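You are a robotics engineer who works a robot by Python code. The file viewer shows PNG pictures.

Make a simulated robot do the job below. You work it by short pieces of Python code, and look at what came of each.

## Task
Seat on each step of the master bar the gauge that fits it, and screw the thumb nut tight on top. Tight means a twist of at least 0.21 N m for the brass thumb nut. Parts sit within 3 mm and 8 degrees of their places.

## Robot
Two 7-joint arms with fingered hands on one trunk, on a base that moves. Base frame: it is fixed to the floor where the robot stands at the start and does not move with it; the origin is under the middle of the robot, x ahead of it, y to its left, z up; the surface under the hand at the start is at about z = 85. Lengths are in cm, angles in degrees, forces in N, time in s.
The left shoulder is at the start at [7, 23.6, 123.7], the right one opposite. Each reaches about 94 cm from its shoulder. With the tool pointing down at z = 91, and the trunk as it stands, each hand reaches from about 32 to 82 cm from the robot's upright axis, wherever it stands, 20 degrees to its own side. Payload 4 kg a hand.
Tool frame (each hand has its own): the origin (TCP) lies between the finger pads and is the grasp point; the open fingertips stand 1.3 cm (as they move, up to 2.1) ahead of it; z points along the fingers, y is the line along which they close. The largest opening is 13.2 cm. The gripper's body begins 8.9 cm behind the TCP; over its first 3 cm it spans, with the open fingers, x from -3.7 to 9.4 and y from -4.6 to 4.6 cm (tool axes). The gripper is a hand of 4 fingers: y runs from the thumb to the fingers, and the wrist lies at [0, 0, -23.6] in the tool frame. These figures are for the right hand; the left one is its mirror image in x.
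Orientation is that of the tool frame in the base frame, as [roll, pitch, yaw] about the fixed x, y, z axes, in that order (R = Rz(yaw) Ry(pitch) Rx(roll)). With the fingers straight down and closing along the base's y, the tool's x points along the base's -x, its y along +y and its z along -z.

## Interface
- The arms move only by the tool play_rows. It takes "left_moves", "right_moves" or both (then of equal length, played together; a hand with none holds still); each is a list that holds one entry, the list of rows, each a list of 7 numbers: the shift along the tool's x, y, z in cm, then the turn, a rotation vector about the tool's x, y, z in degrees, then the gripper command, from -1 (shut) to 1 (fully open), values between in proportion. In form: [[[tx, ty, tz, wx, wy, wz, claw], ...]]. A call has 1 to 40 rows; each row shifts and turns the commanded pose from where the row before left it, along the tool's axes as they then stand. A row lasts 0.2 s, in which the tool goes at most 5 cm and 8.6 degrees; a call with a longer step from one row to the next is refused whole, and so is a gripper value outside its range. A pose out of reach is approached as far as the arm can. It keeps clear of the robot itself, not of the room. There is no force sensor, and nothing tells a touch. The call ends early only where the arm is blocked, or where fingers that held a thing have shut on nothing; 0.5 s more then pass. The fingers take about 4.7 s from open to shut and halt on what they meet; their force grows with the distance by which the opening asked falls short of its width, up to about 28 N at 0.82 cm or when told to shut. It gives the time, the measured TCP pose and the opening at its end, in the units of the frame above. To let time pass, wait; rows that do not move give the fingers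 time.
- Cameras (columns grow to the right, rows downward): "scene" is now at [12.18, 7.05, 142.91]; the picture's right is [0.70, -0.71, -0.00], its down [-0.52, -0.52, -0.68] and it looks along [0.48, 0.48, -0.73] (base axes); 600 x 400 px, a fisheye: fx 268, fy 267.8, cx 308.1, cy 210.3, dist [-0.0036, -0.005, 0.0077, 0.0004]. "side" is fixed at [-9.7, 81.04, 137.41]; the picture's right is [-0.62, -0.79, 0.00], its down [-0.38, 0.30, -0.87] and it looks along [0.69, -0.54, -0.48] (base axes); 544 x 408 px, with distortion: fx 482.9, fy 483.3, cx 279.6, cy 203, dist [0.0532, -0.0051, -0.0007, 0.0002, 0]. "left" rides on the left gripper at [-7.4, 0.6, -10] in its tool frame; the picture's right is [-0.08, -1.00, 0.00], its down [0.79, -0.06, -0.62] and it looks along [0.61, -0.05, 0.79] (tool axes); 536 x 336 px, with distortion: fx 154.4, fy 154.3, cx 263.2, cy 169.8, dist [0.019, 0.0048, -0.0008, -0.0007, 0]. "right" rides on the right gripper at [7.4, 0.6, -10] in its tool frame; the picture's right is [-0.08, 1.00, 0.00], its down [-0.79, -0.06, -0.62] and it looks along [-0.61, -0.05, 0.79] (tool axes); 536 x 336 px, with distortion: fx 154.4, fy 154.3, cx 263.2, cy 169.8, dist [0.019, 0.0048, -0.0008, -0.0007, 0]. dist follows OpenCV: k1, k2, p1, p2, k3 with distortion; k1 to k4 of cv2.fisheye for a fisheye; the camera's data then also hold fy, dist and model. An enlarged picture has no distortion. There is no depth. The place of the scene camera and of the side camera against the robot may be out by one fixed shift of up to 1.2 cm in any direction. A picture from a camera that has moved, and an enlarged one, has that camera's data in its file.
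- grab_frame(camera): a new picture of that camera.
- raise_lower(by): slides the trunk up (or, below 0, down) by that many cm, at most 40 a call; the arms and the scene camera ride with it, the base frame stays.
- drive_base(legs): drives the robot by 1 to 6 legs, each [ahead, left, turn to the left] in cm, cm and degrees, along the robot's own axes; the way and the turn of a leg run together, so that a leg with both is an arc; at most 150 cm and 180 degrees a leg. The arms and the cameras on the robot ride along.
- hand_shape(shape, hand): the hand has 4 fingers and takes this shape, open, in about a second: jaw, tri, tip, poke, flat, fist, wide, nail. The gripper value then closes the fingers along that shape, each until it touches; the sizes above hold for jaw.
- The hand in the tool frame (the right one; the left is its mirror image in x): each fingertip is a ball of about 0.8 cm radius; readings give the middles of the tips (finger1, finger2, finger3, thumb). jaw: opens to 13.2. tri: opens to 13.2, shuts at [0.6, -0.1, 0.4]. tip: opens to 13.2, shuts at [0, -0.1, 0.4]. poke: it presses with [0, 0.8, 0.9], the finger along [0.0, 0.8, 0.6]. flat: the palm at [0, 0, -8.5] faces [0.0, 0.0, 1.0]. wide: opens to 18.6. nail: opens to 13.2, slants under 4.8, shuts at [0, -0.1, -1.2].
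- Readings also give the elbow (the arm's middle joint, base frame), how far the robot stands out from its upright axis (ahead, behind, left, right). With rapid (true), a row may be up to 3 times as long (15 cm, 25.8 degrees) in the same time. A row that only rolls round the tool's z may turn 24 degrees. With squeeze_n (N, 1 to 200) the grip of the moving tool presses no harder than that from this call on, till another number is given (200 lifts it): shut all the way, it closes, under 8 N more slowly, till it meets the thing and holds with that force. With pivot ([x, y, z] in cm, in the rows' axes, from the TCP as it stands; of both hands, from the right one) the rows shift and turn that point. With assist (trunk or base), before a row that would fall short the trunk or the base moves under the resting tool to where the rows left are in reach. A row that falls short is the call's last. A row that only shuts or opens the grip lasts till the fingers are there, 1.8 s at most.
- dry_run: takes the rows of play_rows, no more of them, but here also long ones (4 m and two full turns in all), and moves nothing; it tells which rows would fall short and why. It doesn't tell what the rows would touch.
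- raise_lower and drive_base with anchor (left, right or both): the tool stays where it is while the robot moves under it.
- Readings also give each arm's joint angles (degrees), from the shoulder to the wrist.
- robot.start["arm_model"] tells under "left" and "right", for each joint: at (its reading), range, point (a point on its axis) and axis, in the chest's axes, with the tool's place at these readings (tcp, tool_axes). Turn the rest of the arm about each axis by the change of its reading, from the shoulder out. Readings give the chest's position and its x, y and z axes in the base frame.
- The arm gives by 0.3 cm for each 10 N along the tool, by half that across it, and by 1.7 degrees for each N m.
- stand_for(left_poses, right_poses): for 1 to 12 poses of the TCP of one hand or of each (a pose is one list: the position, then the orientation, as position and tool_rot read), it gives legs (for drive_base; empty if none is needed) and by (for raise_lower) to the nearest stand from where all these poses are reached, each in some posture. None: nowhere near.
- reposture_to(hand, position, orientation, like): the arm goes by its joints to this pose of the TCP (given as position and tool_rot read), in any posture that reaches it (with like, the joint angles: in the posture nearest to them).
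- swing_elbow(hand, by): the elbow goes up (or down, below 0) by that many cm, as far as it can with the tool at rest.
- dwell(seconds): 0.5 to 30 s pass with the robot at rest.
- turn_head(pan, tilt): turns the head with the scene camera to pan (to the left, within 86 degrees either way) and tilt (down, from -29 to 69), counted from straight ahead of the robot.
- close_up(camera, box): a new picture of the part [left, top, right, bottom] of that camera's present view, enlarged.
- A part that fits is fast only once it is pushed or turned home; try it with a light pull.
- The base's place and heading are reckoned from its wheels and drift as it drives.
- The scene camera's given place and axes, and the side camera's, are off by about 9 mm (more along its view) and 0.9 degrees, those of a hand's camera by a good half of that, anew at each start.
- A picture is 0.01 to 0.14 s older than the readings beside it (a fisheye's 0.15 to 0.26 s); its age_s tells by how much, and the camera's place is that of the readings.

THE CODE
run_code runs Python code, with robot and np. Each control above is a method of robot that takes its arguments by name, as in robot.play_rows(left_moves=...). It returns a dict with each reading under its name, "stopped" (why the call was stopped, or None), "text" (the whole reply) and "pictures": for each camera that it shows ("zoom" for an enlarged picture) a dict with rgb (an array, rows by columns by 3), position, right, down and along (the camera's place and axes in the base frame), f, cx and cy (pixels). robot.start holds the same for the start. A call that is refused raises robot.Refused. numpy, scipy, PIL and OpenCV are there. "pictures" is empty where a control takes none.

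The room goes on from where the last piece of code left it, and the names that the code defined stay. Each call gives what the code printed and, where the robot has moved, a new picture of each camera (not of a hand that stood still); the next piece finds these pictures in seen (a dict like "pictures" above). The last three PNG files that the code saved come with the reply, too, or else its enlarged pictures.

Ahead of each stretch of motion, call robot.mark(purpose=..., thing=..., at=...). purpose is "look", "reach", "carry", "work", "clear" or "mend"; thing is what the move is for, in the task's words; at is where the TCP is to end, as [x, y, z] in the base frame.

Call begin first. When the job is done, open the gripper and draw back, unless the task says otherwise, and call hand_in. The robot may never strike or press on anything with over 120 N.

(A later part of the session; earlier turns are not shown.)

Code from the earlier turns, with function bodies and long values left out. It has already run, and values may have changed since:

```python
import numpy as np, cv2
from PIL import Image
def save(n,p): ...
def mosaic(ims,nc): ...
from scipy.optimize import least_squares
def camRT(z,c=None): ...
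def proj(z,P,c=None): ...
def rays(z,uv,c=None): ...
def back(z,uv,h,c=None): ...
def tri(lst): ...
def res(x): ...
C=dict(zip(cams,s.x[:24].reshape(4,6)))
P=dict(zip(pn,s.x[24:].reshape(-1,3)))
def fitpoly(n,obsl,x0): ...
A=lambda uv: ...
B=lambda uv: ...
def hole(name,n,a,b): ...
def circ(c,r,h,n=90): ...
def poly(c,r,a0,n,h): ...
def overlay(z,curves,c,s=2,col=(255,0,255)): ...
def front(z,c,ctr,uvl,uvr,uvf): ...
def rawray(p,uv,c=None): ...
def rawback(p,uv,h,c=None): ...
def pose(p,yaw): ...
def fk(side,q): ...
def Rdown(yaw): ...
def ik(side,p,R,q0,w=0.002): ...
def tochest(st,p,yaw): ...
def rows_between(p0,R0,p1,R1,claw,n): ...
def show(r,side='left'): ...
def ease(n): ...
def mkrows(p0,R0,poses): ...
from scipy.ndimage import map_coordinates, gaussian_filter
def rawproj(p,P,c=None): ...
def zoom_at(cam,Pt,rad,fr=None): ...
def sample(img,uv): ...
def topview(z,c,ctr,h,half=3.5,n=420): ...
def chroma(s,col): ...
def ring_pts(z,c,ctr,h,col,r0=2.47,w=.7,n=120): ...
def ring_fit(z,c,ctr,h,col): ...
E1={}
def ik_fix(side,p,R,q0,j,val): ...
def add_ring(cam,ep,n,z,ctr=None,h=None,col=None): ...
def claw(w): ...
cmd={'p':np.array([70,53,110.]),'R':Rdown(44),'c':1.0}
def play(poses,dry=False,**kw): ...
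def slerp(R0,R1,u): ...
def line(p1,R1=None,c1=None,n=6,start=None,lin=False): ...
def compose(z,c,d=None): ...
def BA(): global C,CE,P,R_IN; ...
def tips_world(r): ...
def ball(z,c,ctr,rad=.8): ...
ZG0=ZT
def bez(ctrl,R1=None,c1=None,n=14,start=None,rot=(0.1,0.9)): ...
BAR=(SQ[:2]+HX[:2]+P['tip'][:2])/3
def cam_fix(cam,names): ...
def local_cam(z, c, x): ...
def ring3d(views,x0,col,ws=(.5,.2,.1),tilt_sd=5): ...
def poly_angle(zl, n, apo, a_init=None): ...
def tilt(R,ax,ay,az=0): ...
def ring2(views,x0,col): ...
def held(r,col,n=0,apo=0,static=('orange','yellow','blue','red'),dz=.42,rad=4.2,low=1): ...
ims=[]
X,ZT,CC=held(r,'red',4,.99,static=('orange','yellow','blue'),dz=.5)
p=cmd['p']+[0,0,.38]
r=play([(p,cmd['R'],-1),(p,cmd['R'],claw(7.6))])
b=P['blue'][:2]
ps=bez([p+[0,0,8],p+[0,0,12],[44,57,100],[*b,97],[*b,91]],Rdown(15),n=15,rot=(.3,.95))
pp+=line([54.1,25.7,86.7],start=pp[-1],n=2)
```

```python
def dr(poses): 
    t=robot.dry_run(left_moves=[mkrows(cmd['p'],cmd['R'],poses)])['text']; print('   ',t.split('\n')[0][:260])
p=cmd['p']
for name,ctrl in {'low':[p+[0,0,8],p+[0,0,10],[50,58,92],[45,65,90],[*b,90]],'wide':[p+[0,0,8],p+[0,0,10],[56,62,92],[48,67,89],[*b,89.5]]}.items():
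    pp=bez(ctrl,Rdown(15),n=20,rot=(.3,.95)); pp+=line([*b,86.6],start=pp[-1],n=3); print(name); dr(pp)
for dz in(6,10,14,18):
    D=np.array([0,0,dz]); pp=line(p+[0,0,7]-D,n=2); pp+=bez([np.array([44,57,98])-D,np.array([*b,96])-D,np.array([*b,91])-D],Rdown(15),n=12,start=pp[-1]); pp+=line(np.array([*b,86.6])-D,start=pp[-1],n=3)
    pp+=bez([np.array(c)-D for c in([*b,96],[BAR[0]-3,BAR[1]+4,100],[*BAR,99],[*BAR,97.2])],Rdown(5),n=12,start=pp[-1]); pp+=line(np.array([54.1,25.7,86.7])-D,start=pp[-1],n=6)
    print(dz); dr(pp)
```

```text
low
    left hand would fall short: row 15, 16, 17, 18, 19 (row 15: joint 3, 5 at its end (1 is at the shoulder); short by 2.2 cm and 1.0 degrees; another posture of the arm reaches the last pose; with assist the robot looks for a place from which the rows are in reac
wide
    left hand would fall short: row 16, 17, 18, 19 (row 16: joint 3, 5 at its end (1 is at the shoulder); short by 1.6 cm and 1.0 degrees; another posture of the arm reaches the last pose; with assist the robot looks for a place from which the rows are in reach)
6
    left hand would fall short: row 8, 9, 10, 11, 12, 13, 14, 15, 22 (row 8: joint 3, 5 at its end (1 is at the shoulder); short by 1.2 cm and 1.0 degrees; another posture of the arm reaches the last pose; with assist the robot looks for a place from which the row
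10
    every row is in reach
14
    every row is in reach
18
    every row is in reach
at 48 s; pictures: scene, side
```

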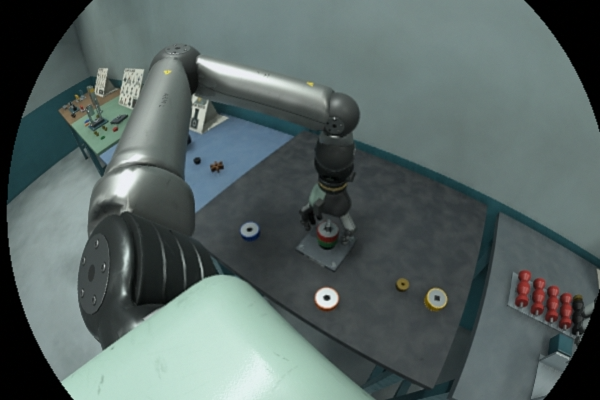

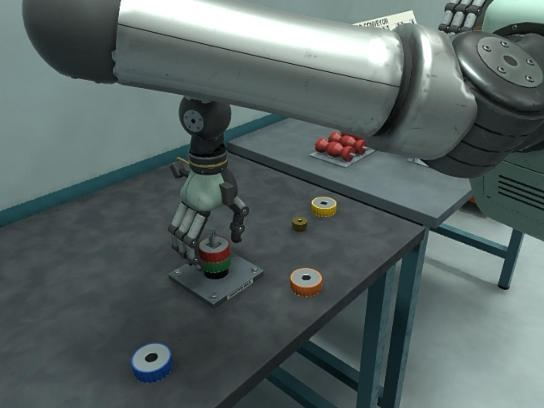

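```python
robot.mark(purpose='clear',thing='red square gauge',at=[50.9,47.6,103.5])
r=robot.raise_lower(by=12); show(r)
cmd['p']=cmd['p']+[0,0,12]; print(np.array(r['left_position'])-cmd['p'])
ps=bez([[46,55,99.5],[*b,96],[*b,90.5]],Rdown(15),n=13)
pp=ps+line([*b,86.6],start=ps[-1],n=3); pp+=bez([[*b,96],[BAR[0]-3,BAR[1]+4,100],[*BAR,99],[*BAR,97.2]],Rdown(5),n=14,start=pp[-1]); pp+=line([54.1,25.7,86.7],start=pp[-1],n=6)
t=robot.dry_run(left_moves=[mkrows(cmd['p'],cmd['R'],pp)])['text']; print(t)
if t.startswith('every'):
    robot.mark(purpose='reach',thing='blue round gauge',at=[b[0],b[1],86.6])
    r=play(ps)
    z=zoom_at('left',P['blue'],4.5); x=ring3d([(z,C['left'])],np.r_[P['blue'],0,0],'blue'); print(x,x[0][:3]-P['blue'],'rel tcp',x[0][:3]-r['left_position'])
```

```text
t 50.5 stopped None pos [51.01, 47.63, 103.39] rot [179.3, 0.4, -174.7] w 7.62
  tips [[-2.26, 4.42, 0.49], [0.01, 4.72, 0.53], [2.24, 4.56, 0.58], [-0.02, -4.77, 0.23]] q [120.8, 58.8, -131.1, 121.0, -70.5, 5.3, -117.1] elb [32.45, 66.84, 143.9] base [6.64, 15.01, 0.0] chest [7.34, 14.97, 135.53]
[ 0.114 -0.004 -0.11 ]
every row is in reach
left fingertips at the last pose, as now bent (base frame): [[56.1, 30.5, 86.2], [53.7, 30.5, 86.2], [51.5, 30.2, 86.2], [54.6, 21.0, 86.4]]
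t 53.5 stopped None pos [38.97, 65.44, 90.46] rot [-180.0, -0.1, -164.9] w 7.62
  tips [[-2.26, 4.42, 0.49], [0.01, 4.72, 0.53], [2.24, 4.56, 0.58], [-0.02, -4.77, 0.23]] q [97.3, 93.6, -123.9, 113.1, -65.5, -10.6, -147.5] elb [14.69, 73.37, 134.13] base [6.64, 15.01, 0.0] chest [7.13, 15.14, 135.72]
  cmd [38.967 65.216 90.5  ] err [ 0.003  0.224 -0.04 ] [-0.026  0.097  0.1  ]
(array([38.946, 65.133, 86.939,  0.07 , -0.219]), [120], 0.0003) [-0.021 -0.083 -0.009] rel tcp [-0.024 -0.307 -3.521]
at 53 s; pictures: scene, right, left, side, 210_zoom.png
```

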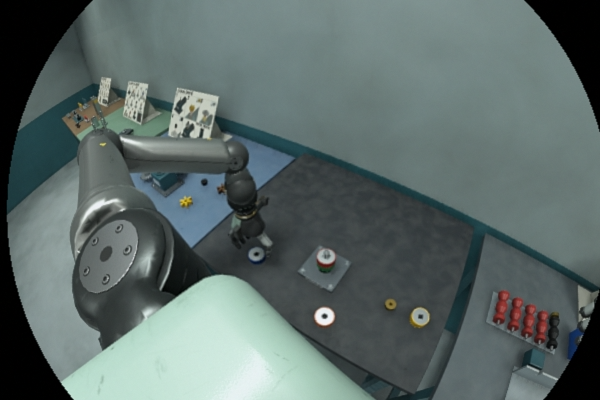

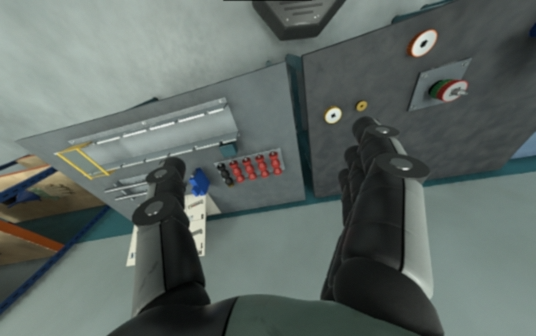

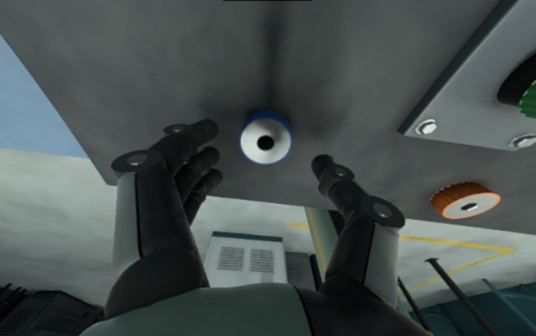

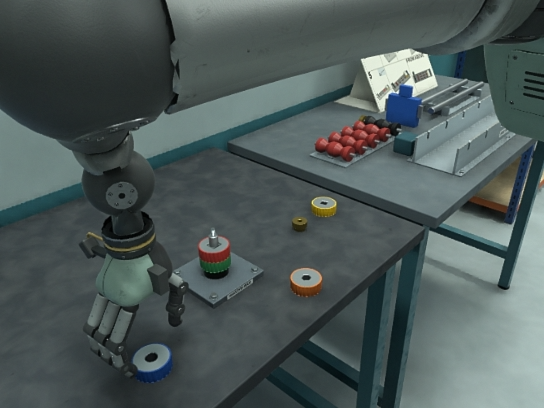

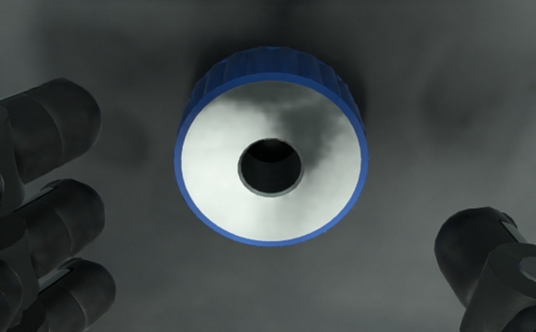

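```python
ps=line([38.95,65.12,86.6],n=5); ps+=[(ps[-1][0],ps[-1][1],-1)]
r=play(ps,squeeze_n=22)
assert 3.8<r['left_grip_width']<5 and not r['stopped']
ps=bez([cmd['p']+[0,0,10],[BAR[0]-5,BAR[1]+8,101],[*BAR,101],[*BAR,97.1]],tilt(Rdown(5),.5,-.3),n=16)
print(np.round([q[0] for q in ps],1))
t=robot.dry_run(left_moves=[mkrows(cmd['p'],cmd['R'],ps)])['text']; print(t)
if t.startswith('every'):
    robot.mark(purpose='carry',thing='blue round gauge',at=[BAR[0],BAR[1],93.5])
    r=play(ps)
    X,ZT,CC=held(r,'blue',static=('orange','yellow'))
    Image.open('m1.png').save('h1.png')
```

```text
t 57.3 stopped None pos [38.96, 65.15, 86.54] rot [-180.0, -0.2, -164.9] w 4.3
  tips [[-2.25, 2.31, 0.49], [-0.02, 3.47, 0.46], [2.34, 2.48, 0.55], [0.04, -3.23, 0.29]] q [92.1, 89.3, -127.4, 109.4, -56.3, -11.1, -148.1] elb [16.89, 73.11, 133.92] base [6.65, 15.01, 0.0] chest [7.15, 15.15, 135.72]
  cmd [38.95 65.12 86.6 ] err [ 0.01  0.03 -0.06] [-0.052  0.193  0.1  ]
[[39.  65.1 87. ]
 [39.  65.  88.3]
 [39.3 64.7 90. ]
 [39.8 63.9 92. ]
 [40.8 62.6 94.1]
 [42.1 60.8 96. ]
 [43.6 58.5 97.6]
 [45.3 56.1 98.8]
 [46.9 53.7 99.4]
 [48.4 51.5 99.6]
 [49.5 49.9 99.4]
 [50.2 48.7 99. ]
 [50.7 48.  98.3]
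 [50.9 47.7 97.7]
 [50.9 47.6 97.3]
 [50.9 47.6 97.1]]
every row is in reach
left fingertips at the last pose, as now bent (base frame): [[53.1, 50.2, 96.6], [50.7, 51.1, 96.6], [48.5, 50.0, 96.6], [51.3, 44.5, 96.7]]
t 61.0 stopped None pos [51.01, 47.74, 97.2] rot [179.7, 0.1, -174.7] w 4.32
  tips [[-2.25, 2.31, 0.49], [-0.02, 3.47, 0.46], [2.34, 2.48, 0.55], [0.04, -3.23, 0.29]] q [96.6, 62.0, -112.9, 116.0, -73.4, -5.0, -121.9] elb [33.03, 67.78, 136.74] base [6.64, 15.01, 0.0] chest [7.31, 14.95, 135.96]
  cmd [50.921 47.609 97.1  ] err [0.089 0.131 0.1  ] [-0.193  0.226  0.301]
 fix scene ['orange', 'yellow'] [-0.01  -0.002 -0.005  0.004 -0.026 -0.01 ] 0.7
 left (array([50.956, 47.707, 97.549,  0.305, -0.969]), [120], 0.0002) in tcp [-0.054 -0.033  0.349]
 side+scene (array([50.833, 47.761, 97.519,  0.064, -0.963]), [68, 103], 0.0045) off bar [-0.088  0.152]
at 61 s; pictures: scene, left, side
```

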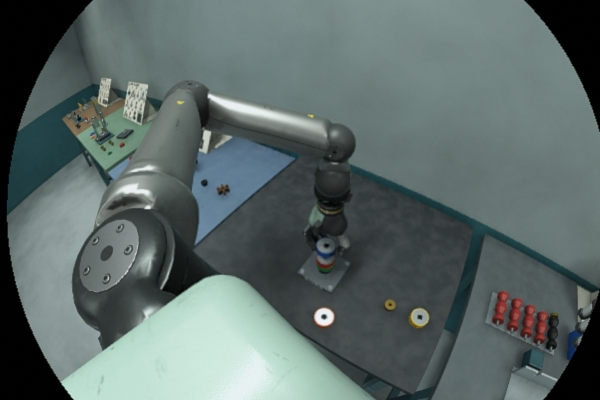

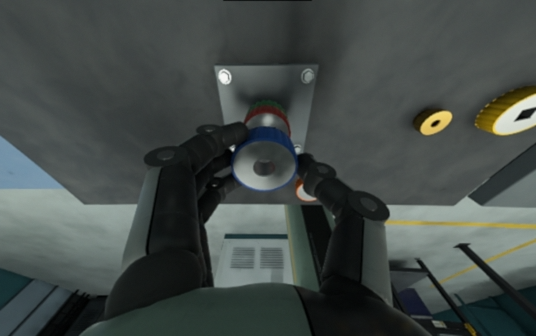

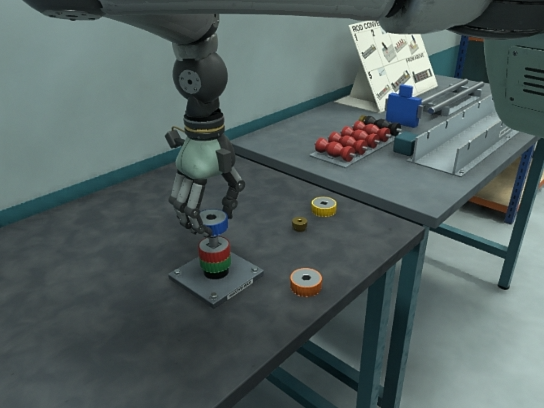

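```python
p=cmd['p']+[.03,-.13,0]
r=play(line([p[0],p[1],95.75],tilt(cmd['R'],-.1,.8,0),n=5))
X,ZT,CC=held(r,'blue',static=('orange','yellow'))
save('h2.png',mosaic([ZT[c]['rgb'] for c in ZT],3))
```

```text
t 62.3 stopped None pos [50.99, 47.48, 95.74] rot [179.2, -0.2, -174.8] w 4.32
  tips [[-2.25, 2.31, 0.49], [-0.02, 3.47, 0.46], [2.34, 2.48, 0.55], [0.04, -3.23, 0.29]] q [94.9, 60.7, -113.3, 114.6, -72.2, -5.9, -122.1] elb [33.67, 67.49, 136.48] base [6.64, 15.01, 0.0] chest [7.34, 14.94, 135.96]
  cmd [50.951 47.479 95.75 ] err [ 0.039  0.001 -0.01 ] [ 0.38  -0.23   0.199]
 fix scene ['orange', 'yellow'] [-0.019 -0.007 -0.016  0.002 -0.039 -0.01 ] 0.9
 left (array([50.896, 47.409, 96.106,  0.527, -0.401]), [120], 0.0003) in tcp [-0.094 -0.071  0.366]
 side+scene (array([50.937, 47.596, 96.202,  0.213, -1.159]), [57, 100], 0.0088) off bar [ 0.016 -0.013]
at 62 s; pictures: scene, left, side, h2.png
```

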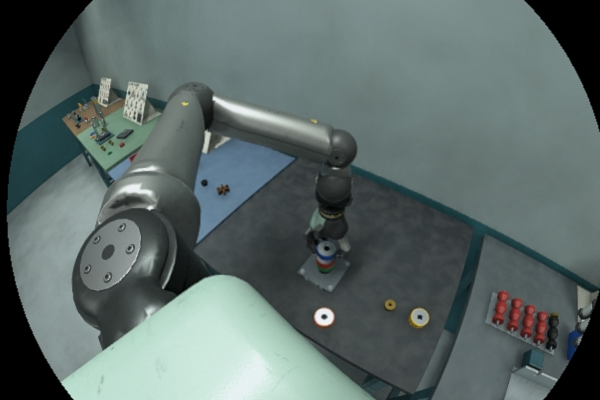

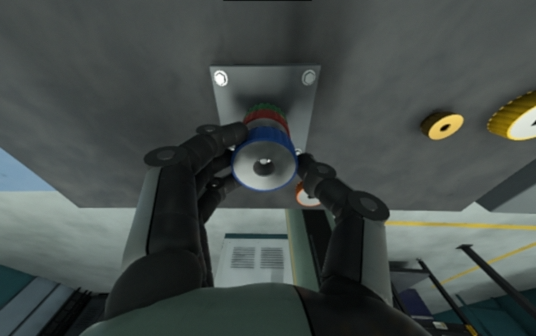

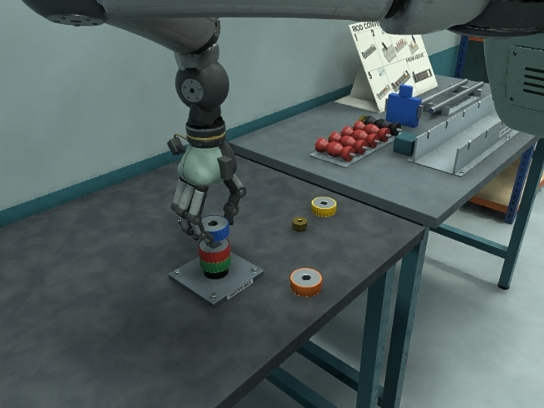

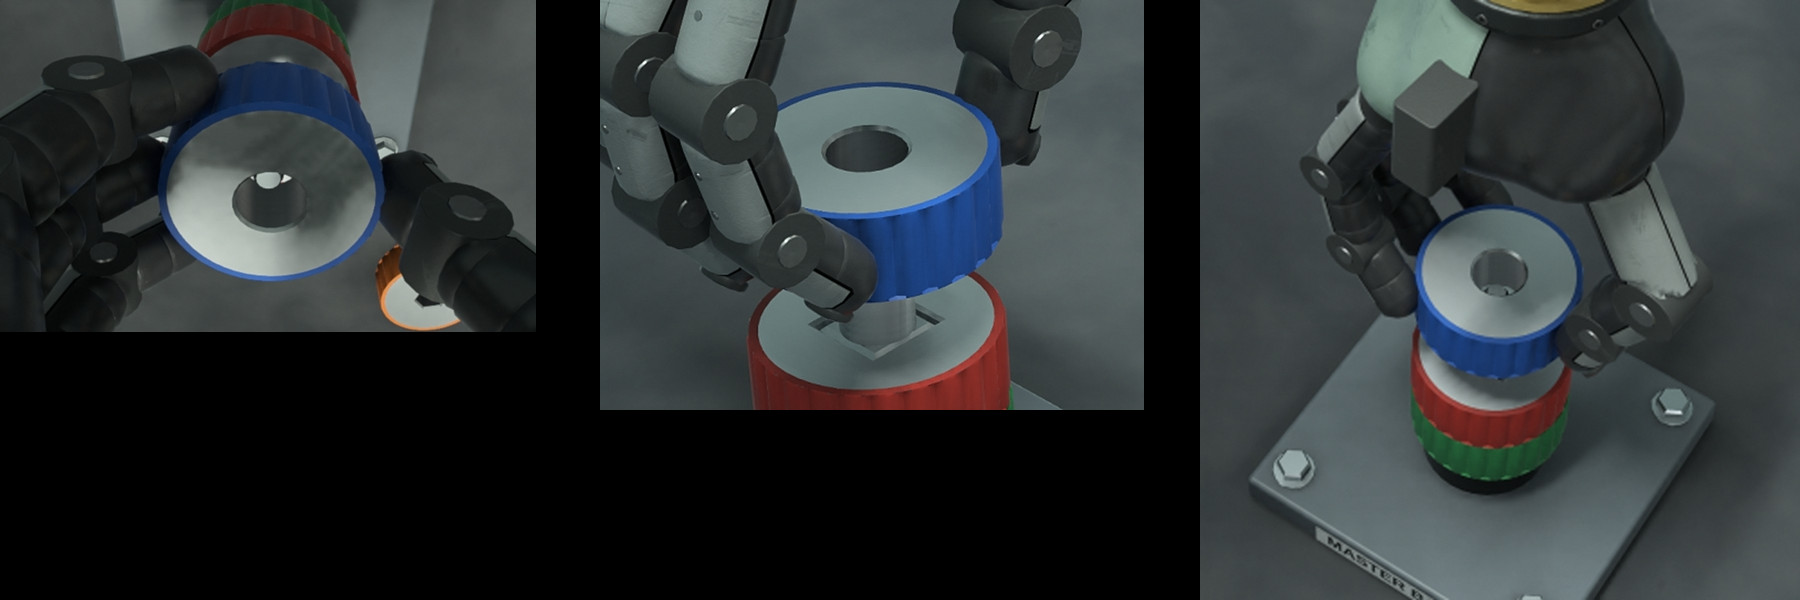

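```python
p=cmd['p']+[0,.04,0]
ps=line([p[0],p[1],95.55],tilt(cmd['R'],-.25,.2),n=2,lin=True); ps+=line([p[0],p[1],93.55],n=8,start=ps[-1],lin=True); ps+=line([p[0],p[1],93.15],n=3,start=ps[-1],lin=True)
r=play(ps)
X,ZT,CC=held(r,'blue',static=('orange','yellow'),dz=.45)
save('h3.png',mosaic([ZT[c]['rgb'] for c in ZT],3))
```

```text
t 65.1 stopped None pos [50.98, 47.54, 93.48] rot [179.7, -0.6, -174.8] w 4.32
  tips [[-2.25, 2.31, 0.49], [-0.02, 3.47, 0.46], [2.34, 2.48, 0.55], [0.04, -3.23, 0.29]] q [91.9, 60.0, -114.0, 112.2, -69.4, -7.1, -124.0] elb [34.11, 67.09, 135.59] base [6.64, 15.01, 0.0] chest [7.15, 14.98, 136.12]
  cmd [50.951 47.519 93.15 ] err [0.029 0.021 0.33 ] [ 0.097 -0.076  0.203]
 fix scene ['orange', 'yellow'] [ 0.003  0.003  0.017  0.023 -0.015 -0.002] 0.6
 left (array([50.829, 47.61 , 93.94 ,  0.023, -0.033]), [120], 0.0002) in tcp [-0.151  0.07   0.46 ]
 side+scene (array([50.87 , 47.624, 93.945,  0.098, -0.016]), [70, 105], 0.0048) off bar [-0.051  0.016]
at 65 s; pictures: scene, left, side, h3.png
```

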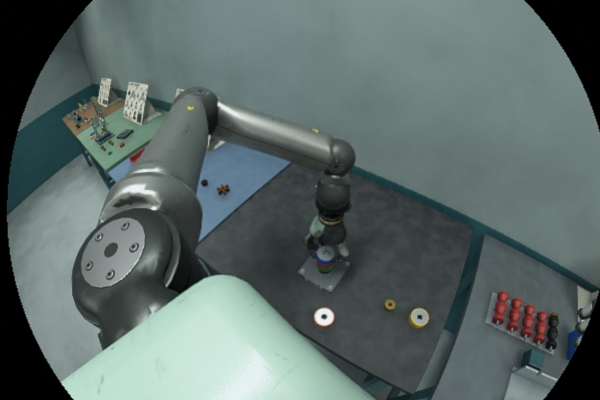

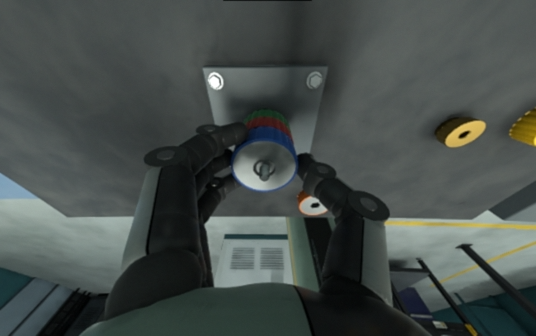

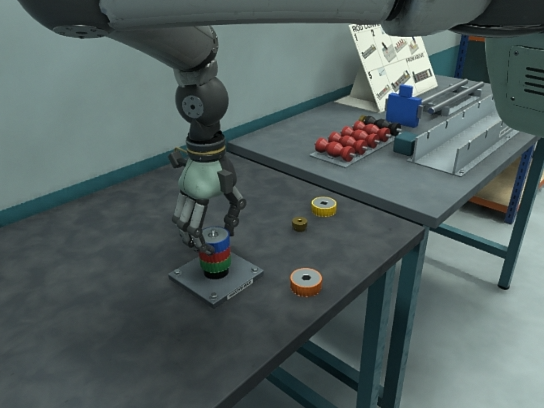

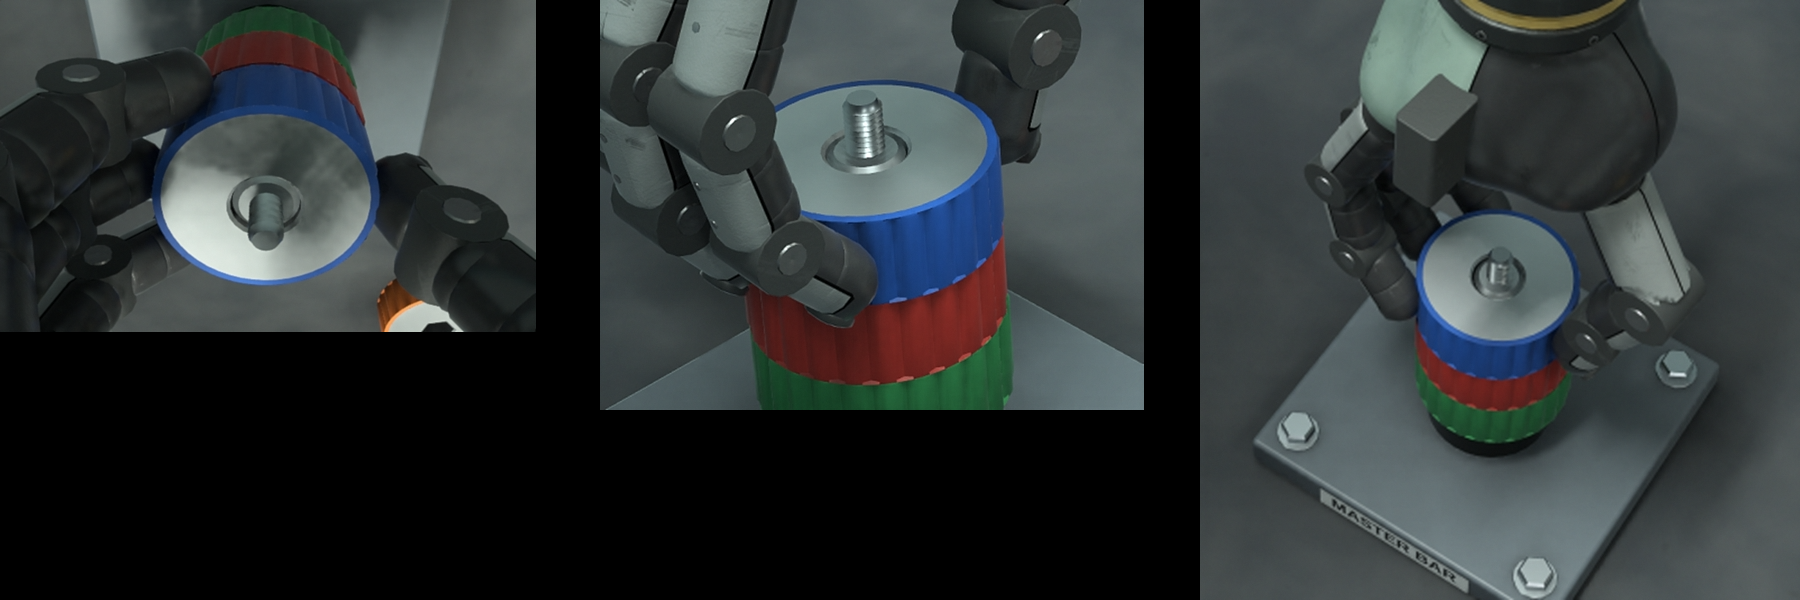

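```python
robot.mark(purpose='clear',thing='blue round gauge',at=[50.9,47.6,99])
p=cmd['p']+[0,0,.38]
r=play([(p,cmd['R'],-1),(p,cmd['R'],claw(7.0))])
def bez2(ctrl,R1,n,rot=(2,1),cl=None,start=None):
    ps=bez(ctrl,n=n,start=start); R0=ps[0][1]; m=n-rot[0]-rot[1]
    w=np.minimum(1,np.minimum(np.arange(1,m+1),np.arange(m,0,-1))/3); u=np.r_[np.zeros(rot[0]),np.cumsum(w)/w.sum(),np.ones(rot[1])]
    return [(q[0],slerp(R0,R1,u[i]),q[2] if cl is None or i<n*.4 else cl) for i,q in enumerate(ps)]
nu=P['nut'][:2]
ps=bez2([p+[0,0,7],p+[0,-1,9],[53,32,100],[*nu,97],[*nu,90.5]],Rdown(150),22,rot=(2,0),cl=claw(5.4))
print(np.round([q[0] for q in ps],1))
pp=ps+line([*nu,86.8],start=ps[-1],n=2); pp+=bez2([[*nu,97],[BAR[0]+1,BAR[1]-6,101],[*BAR,101],[*BAR,97.4]],Rdown(285),10,rot=(1,0),start=pp[-1]); pp+=[(np.array([*BAR,96]),Rdown(y),0) for y in(205,125,45,-35)]
t=robot.dry_run(left_moves=[mkrows(cmd['p'],cmd['R'],pp)])['text']; print(t)
if t.startswith('every'):
    robot.mark(purpose='reach',thing='brass thumb nut',at=[nu[0],nu[1],86.8])
    r=play(ps)
    zn=zoom_at('left',P['nut'],3); save('h4.png',zn)
```

```text
t 66.9 stopped None pos [51.01, 47.44, 93.49] rot [179.7, -0.7, -174.8] w 6.97
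  tips [[-2.25, 4.26, 0.56], [0.04, 4.5, 0.51], [2.32, 4.33, 0.58], [-0.02, -4.48, 0.31]] q [92.0, 60.0, -113.9, 112.3, -69.6, -7.0, -123.9] elb [33.86, 67.18, 135.85] base [6.64, 15.01, 0.0] chest [7.32, 15.04, 135.89]
  cmd [50.951 47.519 93.53 ] err [ 0.059 -0.079 -0.04 ] [0.088 0.024 0.203]
[[ 51.   47.5  93.7]
 [ 51.   47.5  94.3]
 [ 51.   47.5  95.2]
 [ 51.   47.4  96.2]
 [ 51.   47.1  97.3]
 [ 51.   46.6  98.3]
 [ 51.2  45.7  99.2]
 [ 51.3  44.5  99.8]
 [ 51.6  42.8 100.1]
 [ 51.8  40.7 100.2]
 [ 52.2  38.3  99.9]
 [ 52.6  35.8  99.4]
 [ 52.9  33.3  98.6]
 [ 53.3  31.1  97.7]
 [ 53.5  29.2  96.6]
 [ 53.8  27.8  95.4]
 [ 53.9  26.8  94.2]
 [ 54.   26.2  93.1]
 [ 54.1  25.9  92.1]
 [ 54.1  25.7  91.2]
 [ 54.1  25.7  90.7]
 [ 54.1  25.7  90.5]]
every row is in reach
left fingertips at the last pose, as now bent (base frame): [[55.3, 49.9, 95.5], [53.5, 51.4, 95.5], [51.5, 52.6, 95.5], [48.3, 44.0, 95.7]]
t 72.2 stopped None pos [54.12, 25.79, 90.53] rot [179.8, 0.1, -30.1] w 5.45
  tips [[-2.29, 3.51, 0.43], [-0.08, 3.63, 0.47], [2.28, 3.5, 0.52], [-0.05, -3.63, 0.35]] q [85.6, 26.2, -109.6, 101.5, -69.5, -8.0, 44.6] elb [46.3, 51.31, 132.22] base [6.64, 15.01, 0.0] chest [7.34, 14.88, 135.82]
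  cmd [54.117 25.707 90.5  ] err [0.003 0.083 0.03 ] [-0.123  0.187 -0.1  ]
at 72 s; pictures: scene, left, side, h4.png
```

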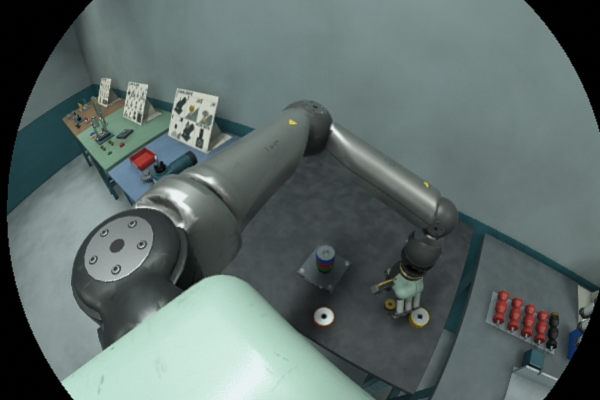

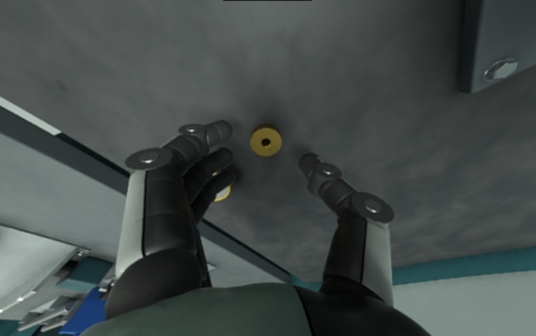

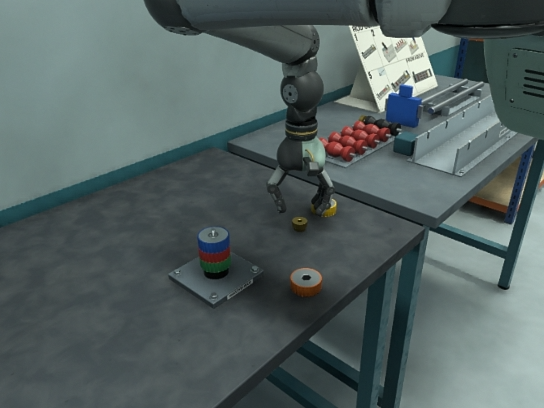

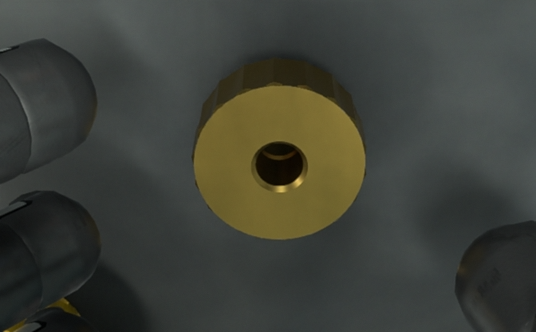

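```python
def nut_pts(zl,r0,w,n=120):
    a=np.linspace(0,2*np.pi,n,endpoint=False); rr=np.arange(r0-w,r0+w,.004)
    Pp=np.stack([np.outer(np.cos(a),rr),np.outer(np.sin(a),rr),np.zeros((n,len(rr)))],-1)
    uv=proj(zl,Pp.reshape(-1,3)).reshape(n,-1,2); s=sample(zl['rgb'],uv); s=-(s[...,0]*.6+s[...,1]*.4-s[...,2]*.85)
    g=gaussian_filter(s,[0,4],order=[0,1]); k=g.argmax(1); m=g.max(1)
    return uv[np.arange(n),k][m>.3*np.percentile(m,85)]
R_N=1.54
def nut3d(views,x0,ws=(.5,.2,.08),free=(1,1,1,1,1),rad=None):
    x=np.array(x0,float); fr=np.array(free,bool); rad=rad or R_N
    for w in ws:
        U=[nut_pts(local_cam(z,c,x),rad,w) for z,c in views]
        def f(y):
            xx=x.copy(); xx[fr]=y
            return np.concatenate([np.linalg.norm(back(local_cam(z,c,xx),uv,0)[:,:2],axis=1)-rad for (z,c),uv in zip(views,U)])
        s=least_squares(f,x[fr],loss='cauchy',f_scale=.1); s=least_squares(f,s.x,loss='cauchy',f_scale=.015); x[fr]=s.x
    return x,[len(u) for u in U],round(float(np.median(s.fun)),4),round(float(np.median(abs(s.fun))),4)
x0=np.r_[P['nut'],0,0]
zsn=zoom_at('side',P['nut'],3)
print(nut3d([(zn,C['left'])],x0,free=(1,1,0,0,0)))
print(nut3d([(zsn,C['side'])],x0,free=(1,1,0,0,0)))
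print(nut3d([(E1['scene','nut'],C['scene'])],x0,free=(1,1,0,0,0)))
print(nut3d([(zn,C['left'])],x0))
# hand camera in the tool frame (nominal), free of reading noise
def toolcam(z):
    al=np.array([.6147,-.0483,.7872]); rt=np.array([-.0758,-.9971,-.002]); al/=np.linalg.norm(al); rt-=al*(rt@al); rt/=np.linalg.norm(rt)
    return dict(z,position=np.array([-7.4,.6,-10]),right=rt,down=np.cross(al,rt),along=al)
print('tool frame nut',nut3d([(toolcam(zn),C['left'])],[0,0,3.55,0,0]))
print('tool frame blue held',ring3d([(toolcam(ZT['left']),C['left'])],[0,0,-.45,0,0],'blue'))
print('tool frame green held',ring3d([(toolcam(ZG0['left']),C['left'])],[0,0,-.45,0,0],'green'))
save('h5.png',cv2.resize(zoom_at('left',P['nut'],1.2)['rgb'],None,fx=2,fy=2))
```

```text
(array([54.217, 25.882, 86.962,  0.   ,  0.   ]), [120], 0.0118, 0.0118)
(array([54.106, 25.717, 86.962,  0.   ,  0.   ]), [99], 0.0102, 0.0102)
(array([54.118, 25.718, 86.962,  0.   ,  0.   ]), [120], 0.0121, 0.0121)
(array([54.165, 25.905, 87.067, -0.067,  0.06 ]), [120], -0.0001, 0.0003)
tool frame nut (array([-0.012, -0.082,  3.618,  0.278,  0.103]), [120], -0.0003, 0.0004)
tool frame blue held (array([ 0.155,  0.066, -0.343,  0.332, -0.696]), [120], 0.0003)
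tool frame green held (array([-0.076,  0.011, -0.358,  0.377,  0.06 ]), [120], 0.0004)
at 72 s; pictures: h5.png
```

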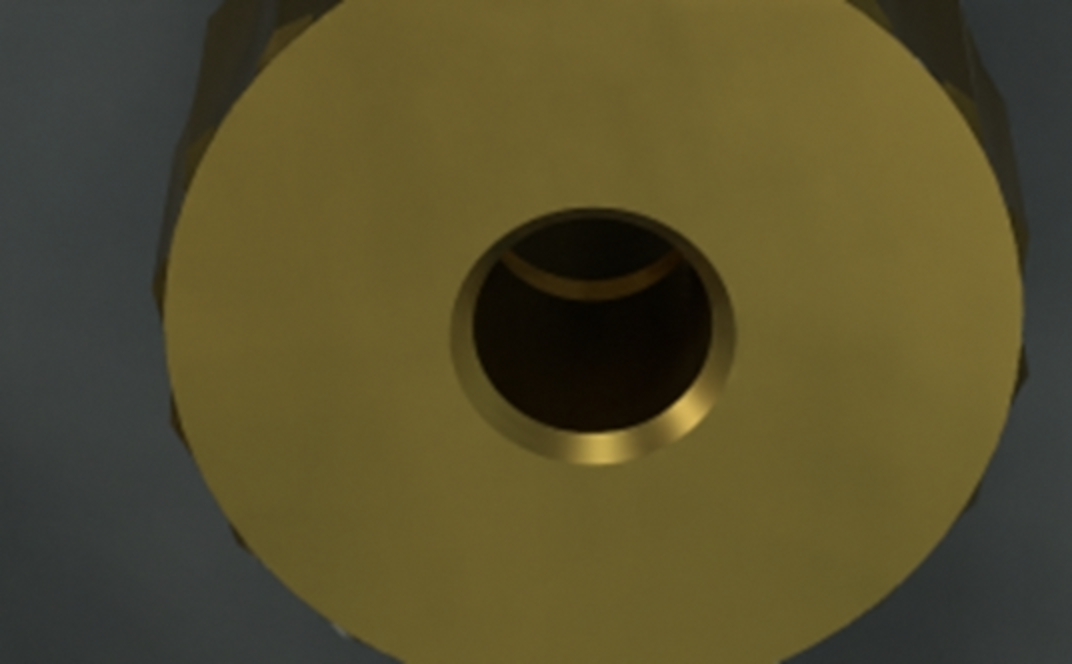

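```python
R_N=1.552
ps=line([54.14,25.73,86.8],n=5); ps+=[(ps[-1][0],ps[-1][1],-1)]
r=play(ps,squeeze_n=16)
ZN={cam:zoom_at(cam,P['nut']-[0,0,.6],3.2) for cam in('left','side','scene')}
print('tool frame nut',nut3d([(toolcam(ZN['left']),C['left'])],[0,0,-.15,0,0]))
print(nut3d([(ZN['side'],C['side'])],x0,free=(1,1,0,0,0)))
save('h6.png',mosaic([ZN[c]['rgb'] for c in ZN],3))
```

```text
t 76.5 stopped None pos [54.22, 25.95, 86.91] rot [179.8, 0.1, -30.1] w 1.59
  tips [[-2.31, -0.1, 0.21], [0.0, 2.62, 0.63], [2.32, 0.1, 0.18], [0.05, -1.87, 0.14]] q [81.8, 25.0, -111.2, 97.4, -66.3, -10.4, 41.6] elb [46.22, 50.58, 129.99] base [6.65, 15.01, 0.0] chest [7.34, 14.88, 135.82]
  cmd [54.14 25.73 86.8 ] err [0.08 0.22 0.11] [-0.123  0.187 -0.1  ]
tool frame nut (array([ 0.031,  0.449, -0.102,  5.111,  0.179]), [81], -0.0003, 0.0036)
(array([54.114, 25.116, 86.962,  0.   ,  0.   ]), [43], -0.0008, 0.0135)
at 76 s; pictures: scene, left, side, h6.png
```

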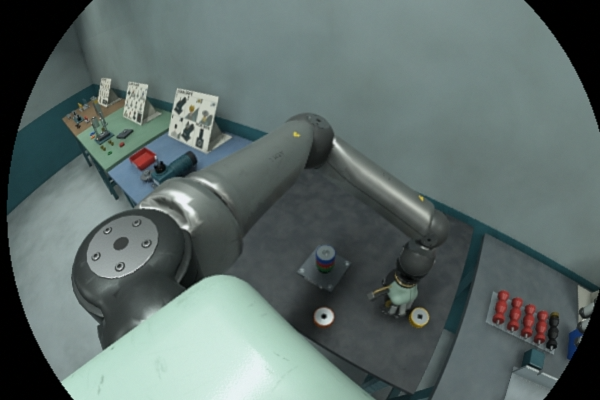

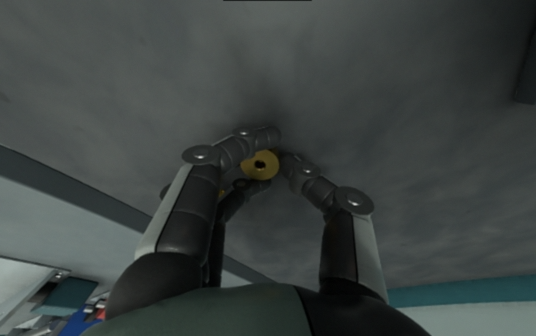

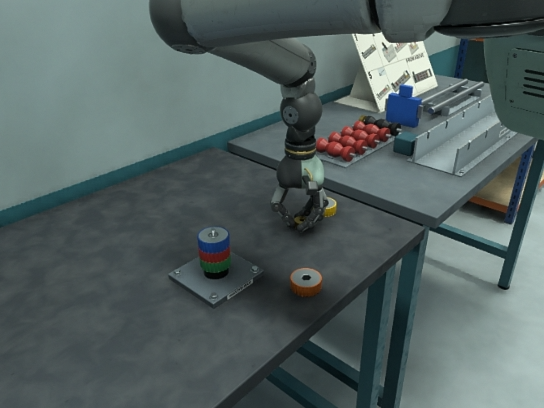

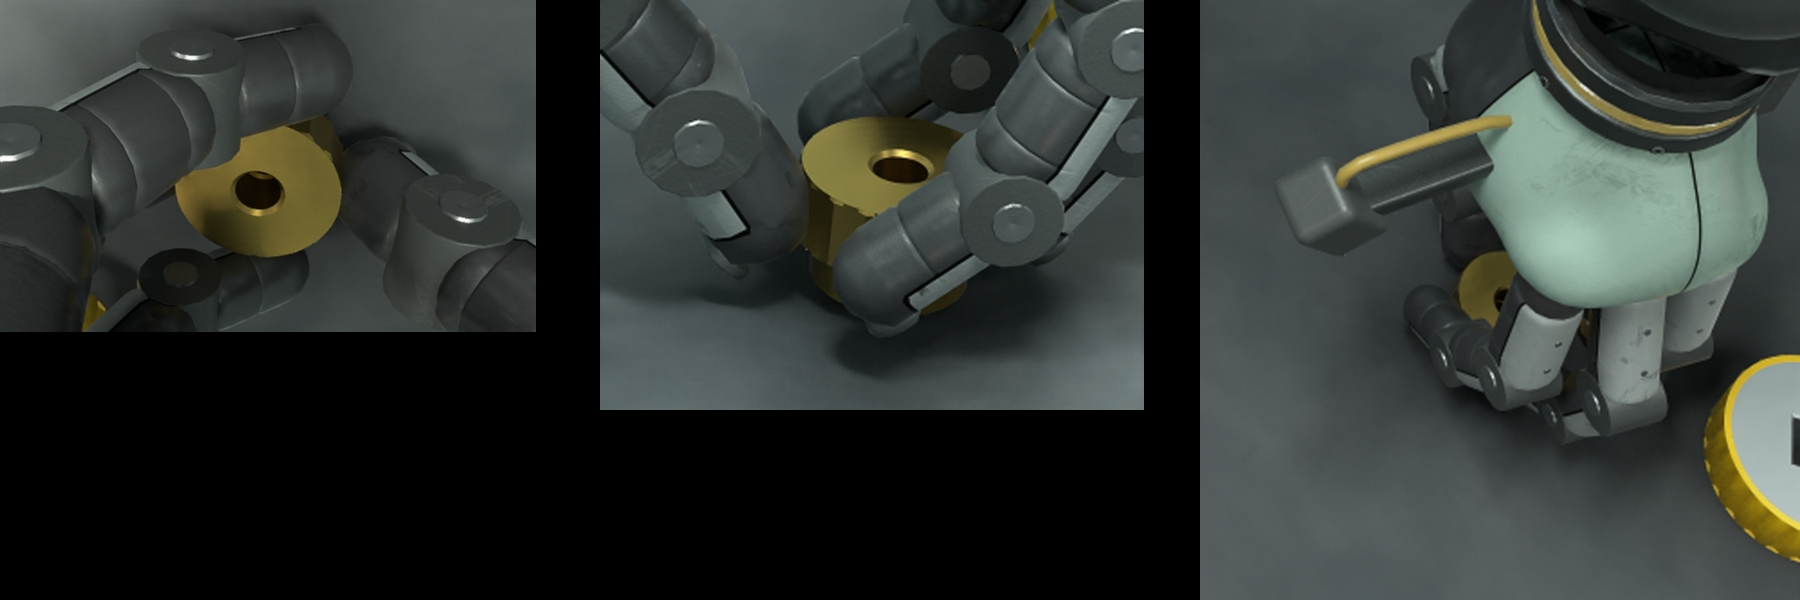

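```python
robot.mark(purpose='mend',thing='brass thumb nut',at=cmd['p'].tolist())
r=play([(cmd['p'],cmd['R'],claw(2.65))])
def nutlook(r,ctr,rad=3.2):
    ZN={cam:zoom_at(cam,ctr,rad) for cam in('left','side','scene')}
    xt=nut3d([(toolcam(ZN['left']),C['left'])],[0,0,-.15,0,0]); print('tool frame nut',xt)
    save('h6.png',mosaic([ZN[c]['rgb'] for c in ZN],3)); return ZN,xt[0]
ZN,xt=nutlook(r,P['nut']-[0,0,.6])
print(nut3d([(ZN['side'],C['side'])],x0,free=(1,1,0,0,0)))
save('h7.png',mosaic([ZN[c]['rgb'] for c in ZN],3))
```

```text
t 78.0 stopped None pos [54.22, 25.95, 86.92] rot [179.8, 0.1, -30.1] w 2.42
  tips [[-2.19, 0.63, 0.17], [0.04, 3.27, 0.56], [2.29, 0.79, 0.26], [-0.02, -2.03, 0.17]] q [81.8, 25.0, -111.2, 97.4, -66.3, -10.4, 41.6] elb [46.22, 50.58, 129.99] base [6.64, 15.01, 0.0] chest [7.34, 14.88, 135.82]
  cmd [54.14 25.73 86.8 ] err [0.08 0.22 0.12] [-0.123  0.187 -0.1  ]
tool frame nut (array([ 0.827,  0.758,  0.954, -1.878,  4.571]), [89], -0.0, 0.011)
(array([54.314, 25.713, 86.962,  0.   ,  0.   ]), [30], 0.0021, 0.0235)
at 78 s; pictures: scene, left, side, h6.png, h7.png
```

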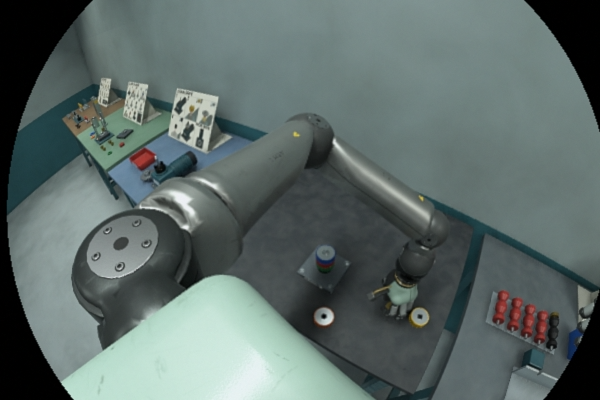

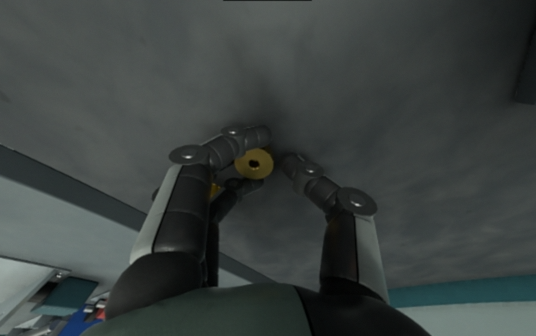

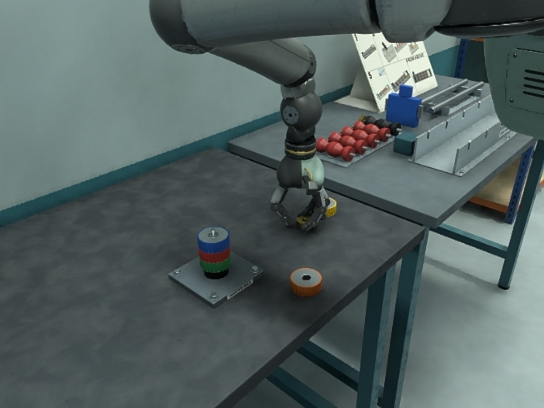

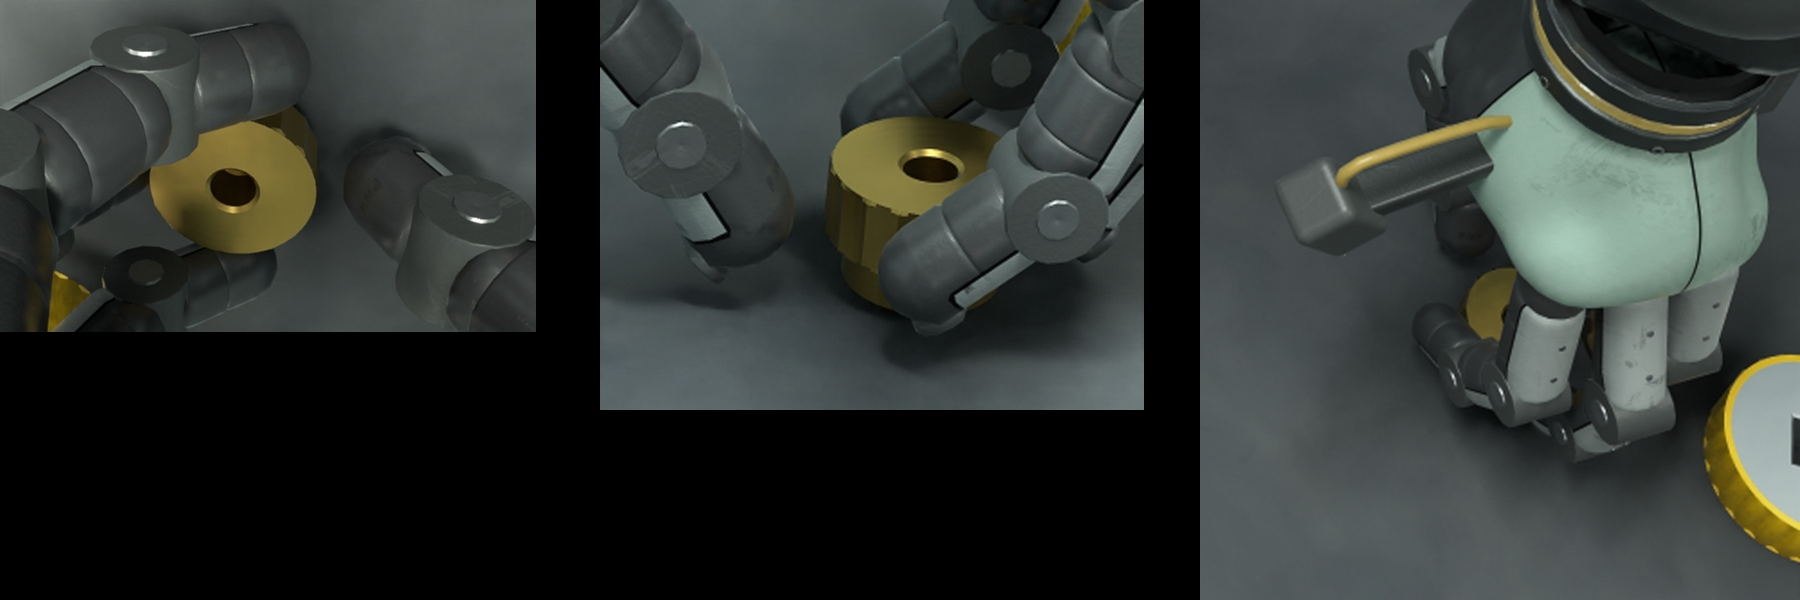

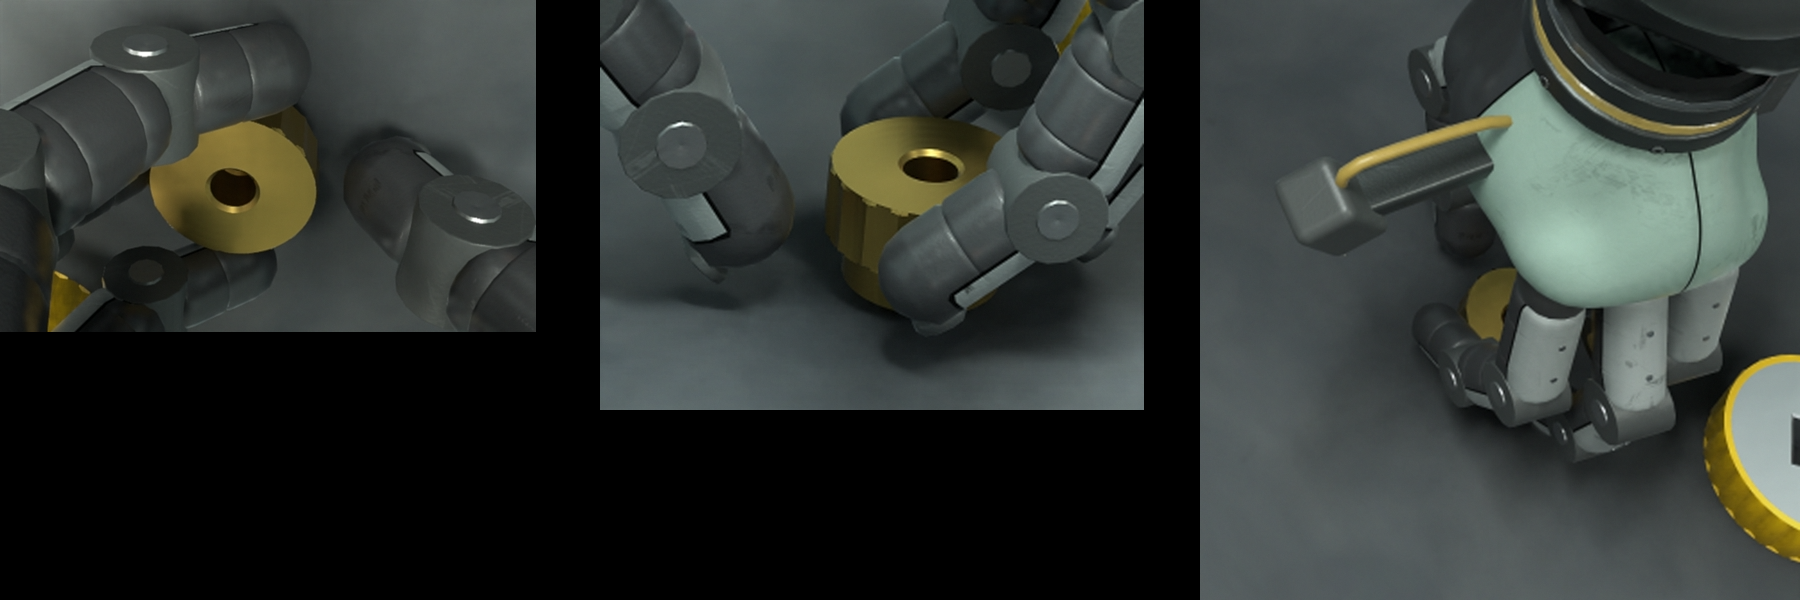

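```python
r=play([(cmd['p'],cmd['R'],claw(5.0))],squeeze_n=200)
ZN={cam:zoom_at(cam,P['nut']+[-.5,-.9,-.6],4) for cam in('left','side','scene')}
save('h8.png',mosaic([ZN[c]['rgb'] for c in ZN],3))
```

```text
t 79.5 stopped None pos [54.22, 25.94, 86.91] rot [179.8, 0.1, -30.1] w 5.09
  tips [[-2.33, 3.34, 0.47], [0.04, 3.48, 0.52], [2.27, 3.35, 0.5], [-0.03, -3.42, 0.32]] q [81.8, 25.0, -111.2, 97.4, -66.3, -10.4, 41.6] elb [46.22, 50.58, 129.99] base [6.64, 15.01, 0.0] chest [7.34, 14.88, 135.82]
  cmd [54.14 25.73 86.8 ] err [0.08 0.21 0.11] [-0.123  0.187 -0.1  ]
at 79 s; pictures: scene, left, side, h8.png
```

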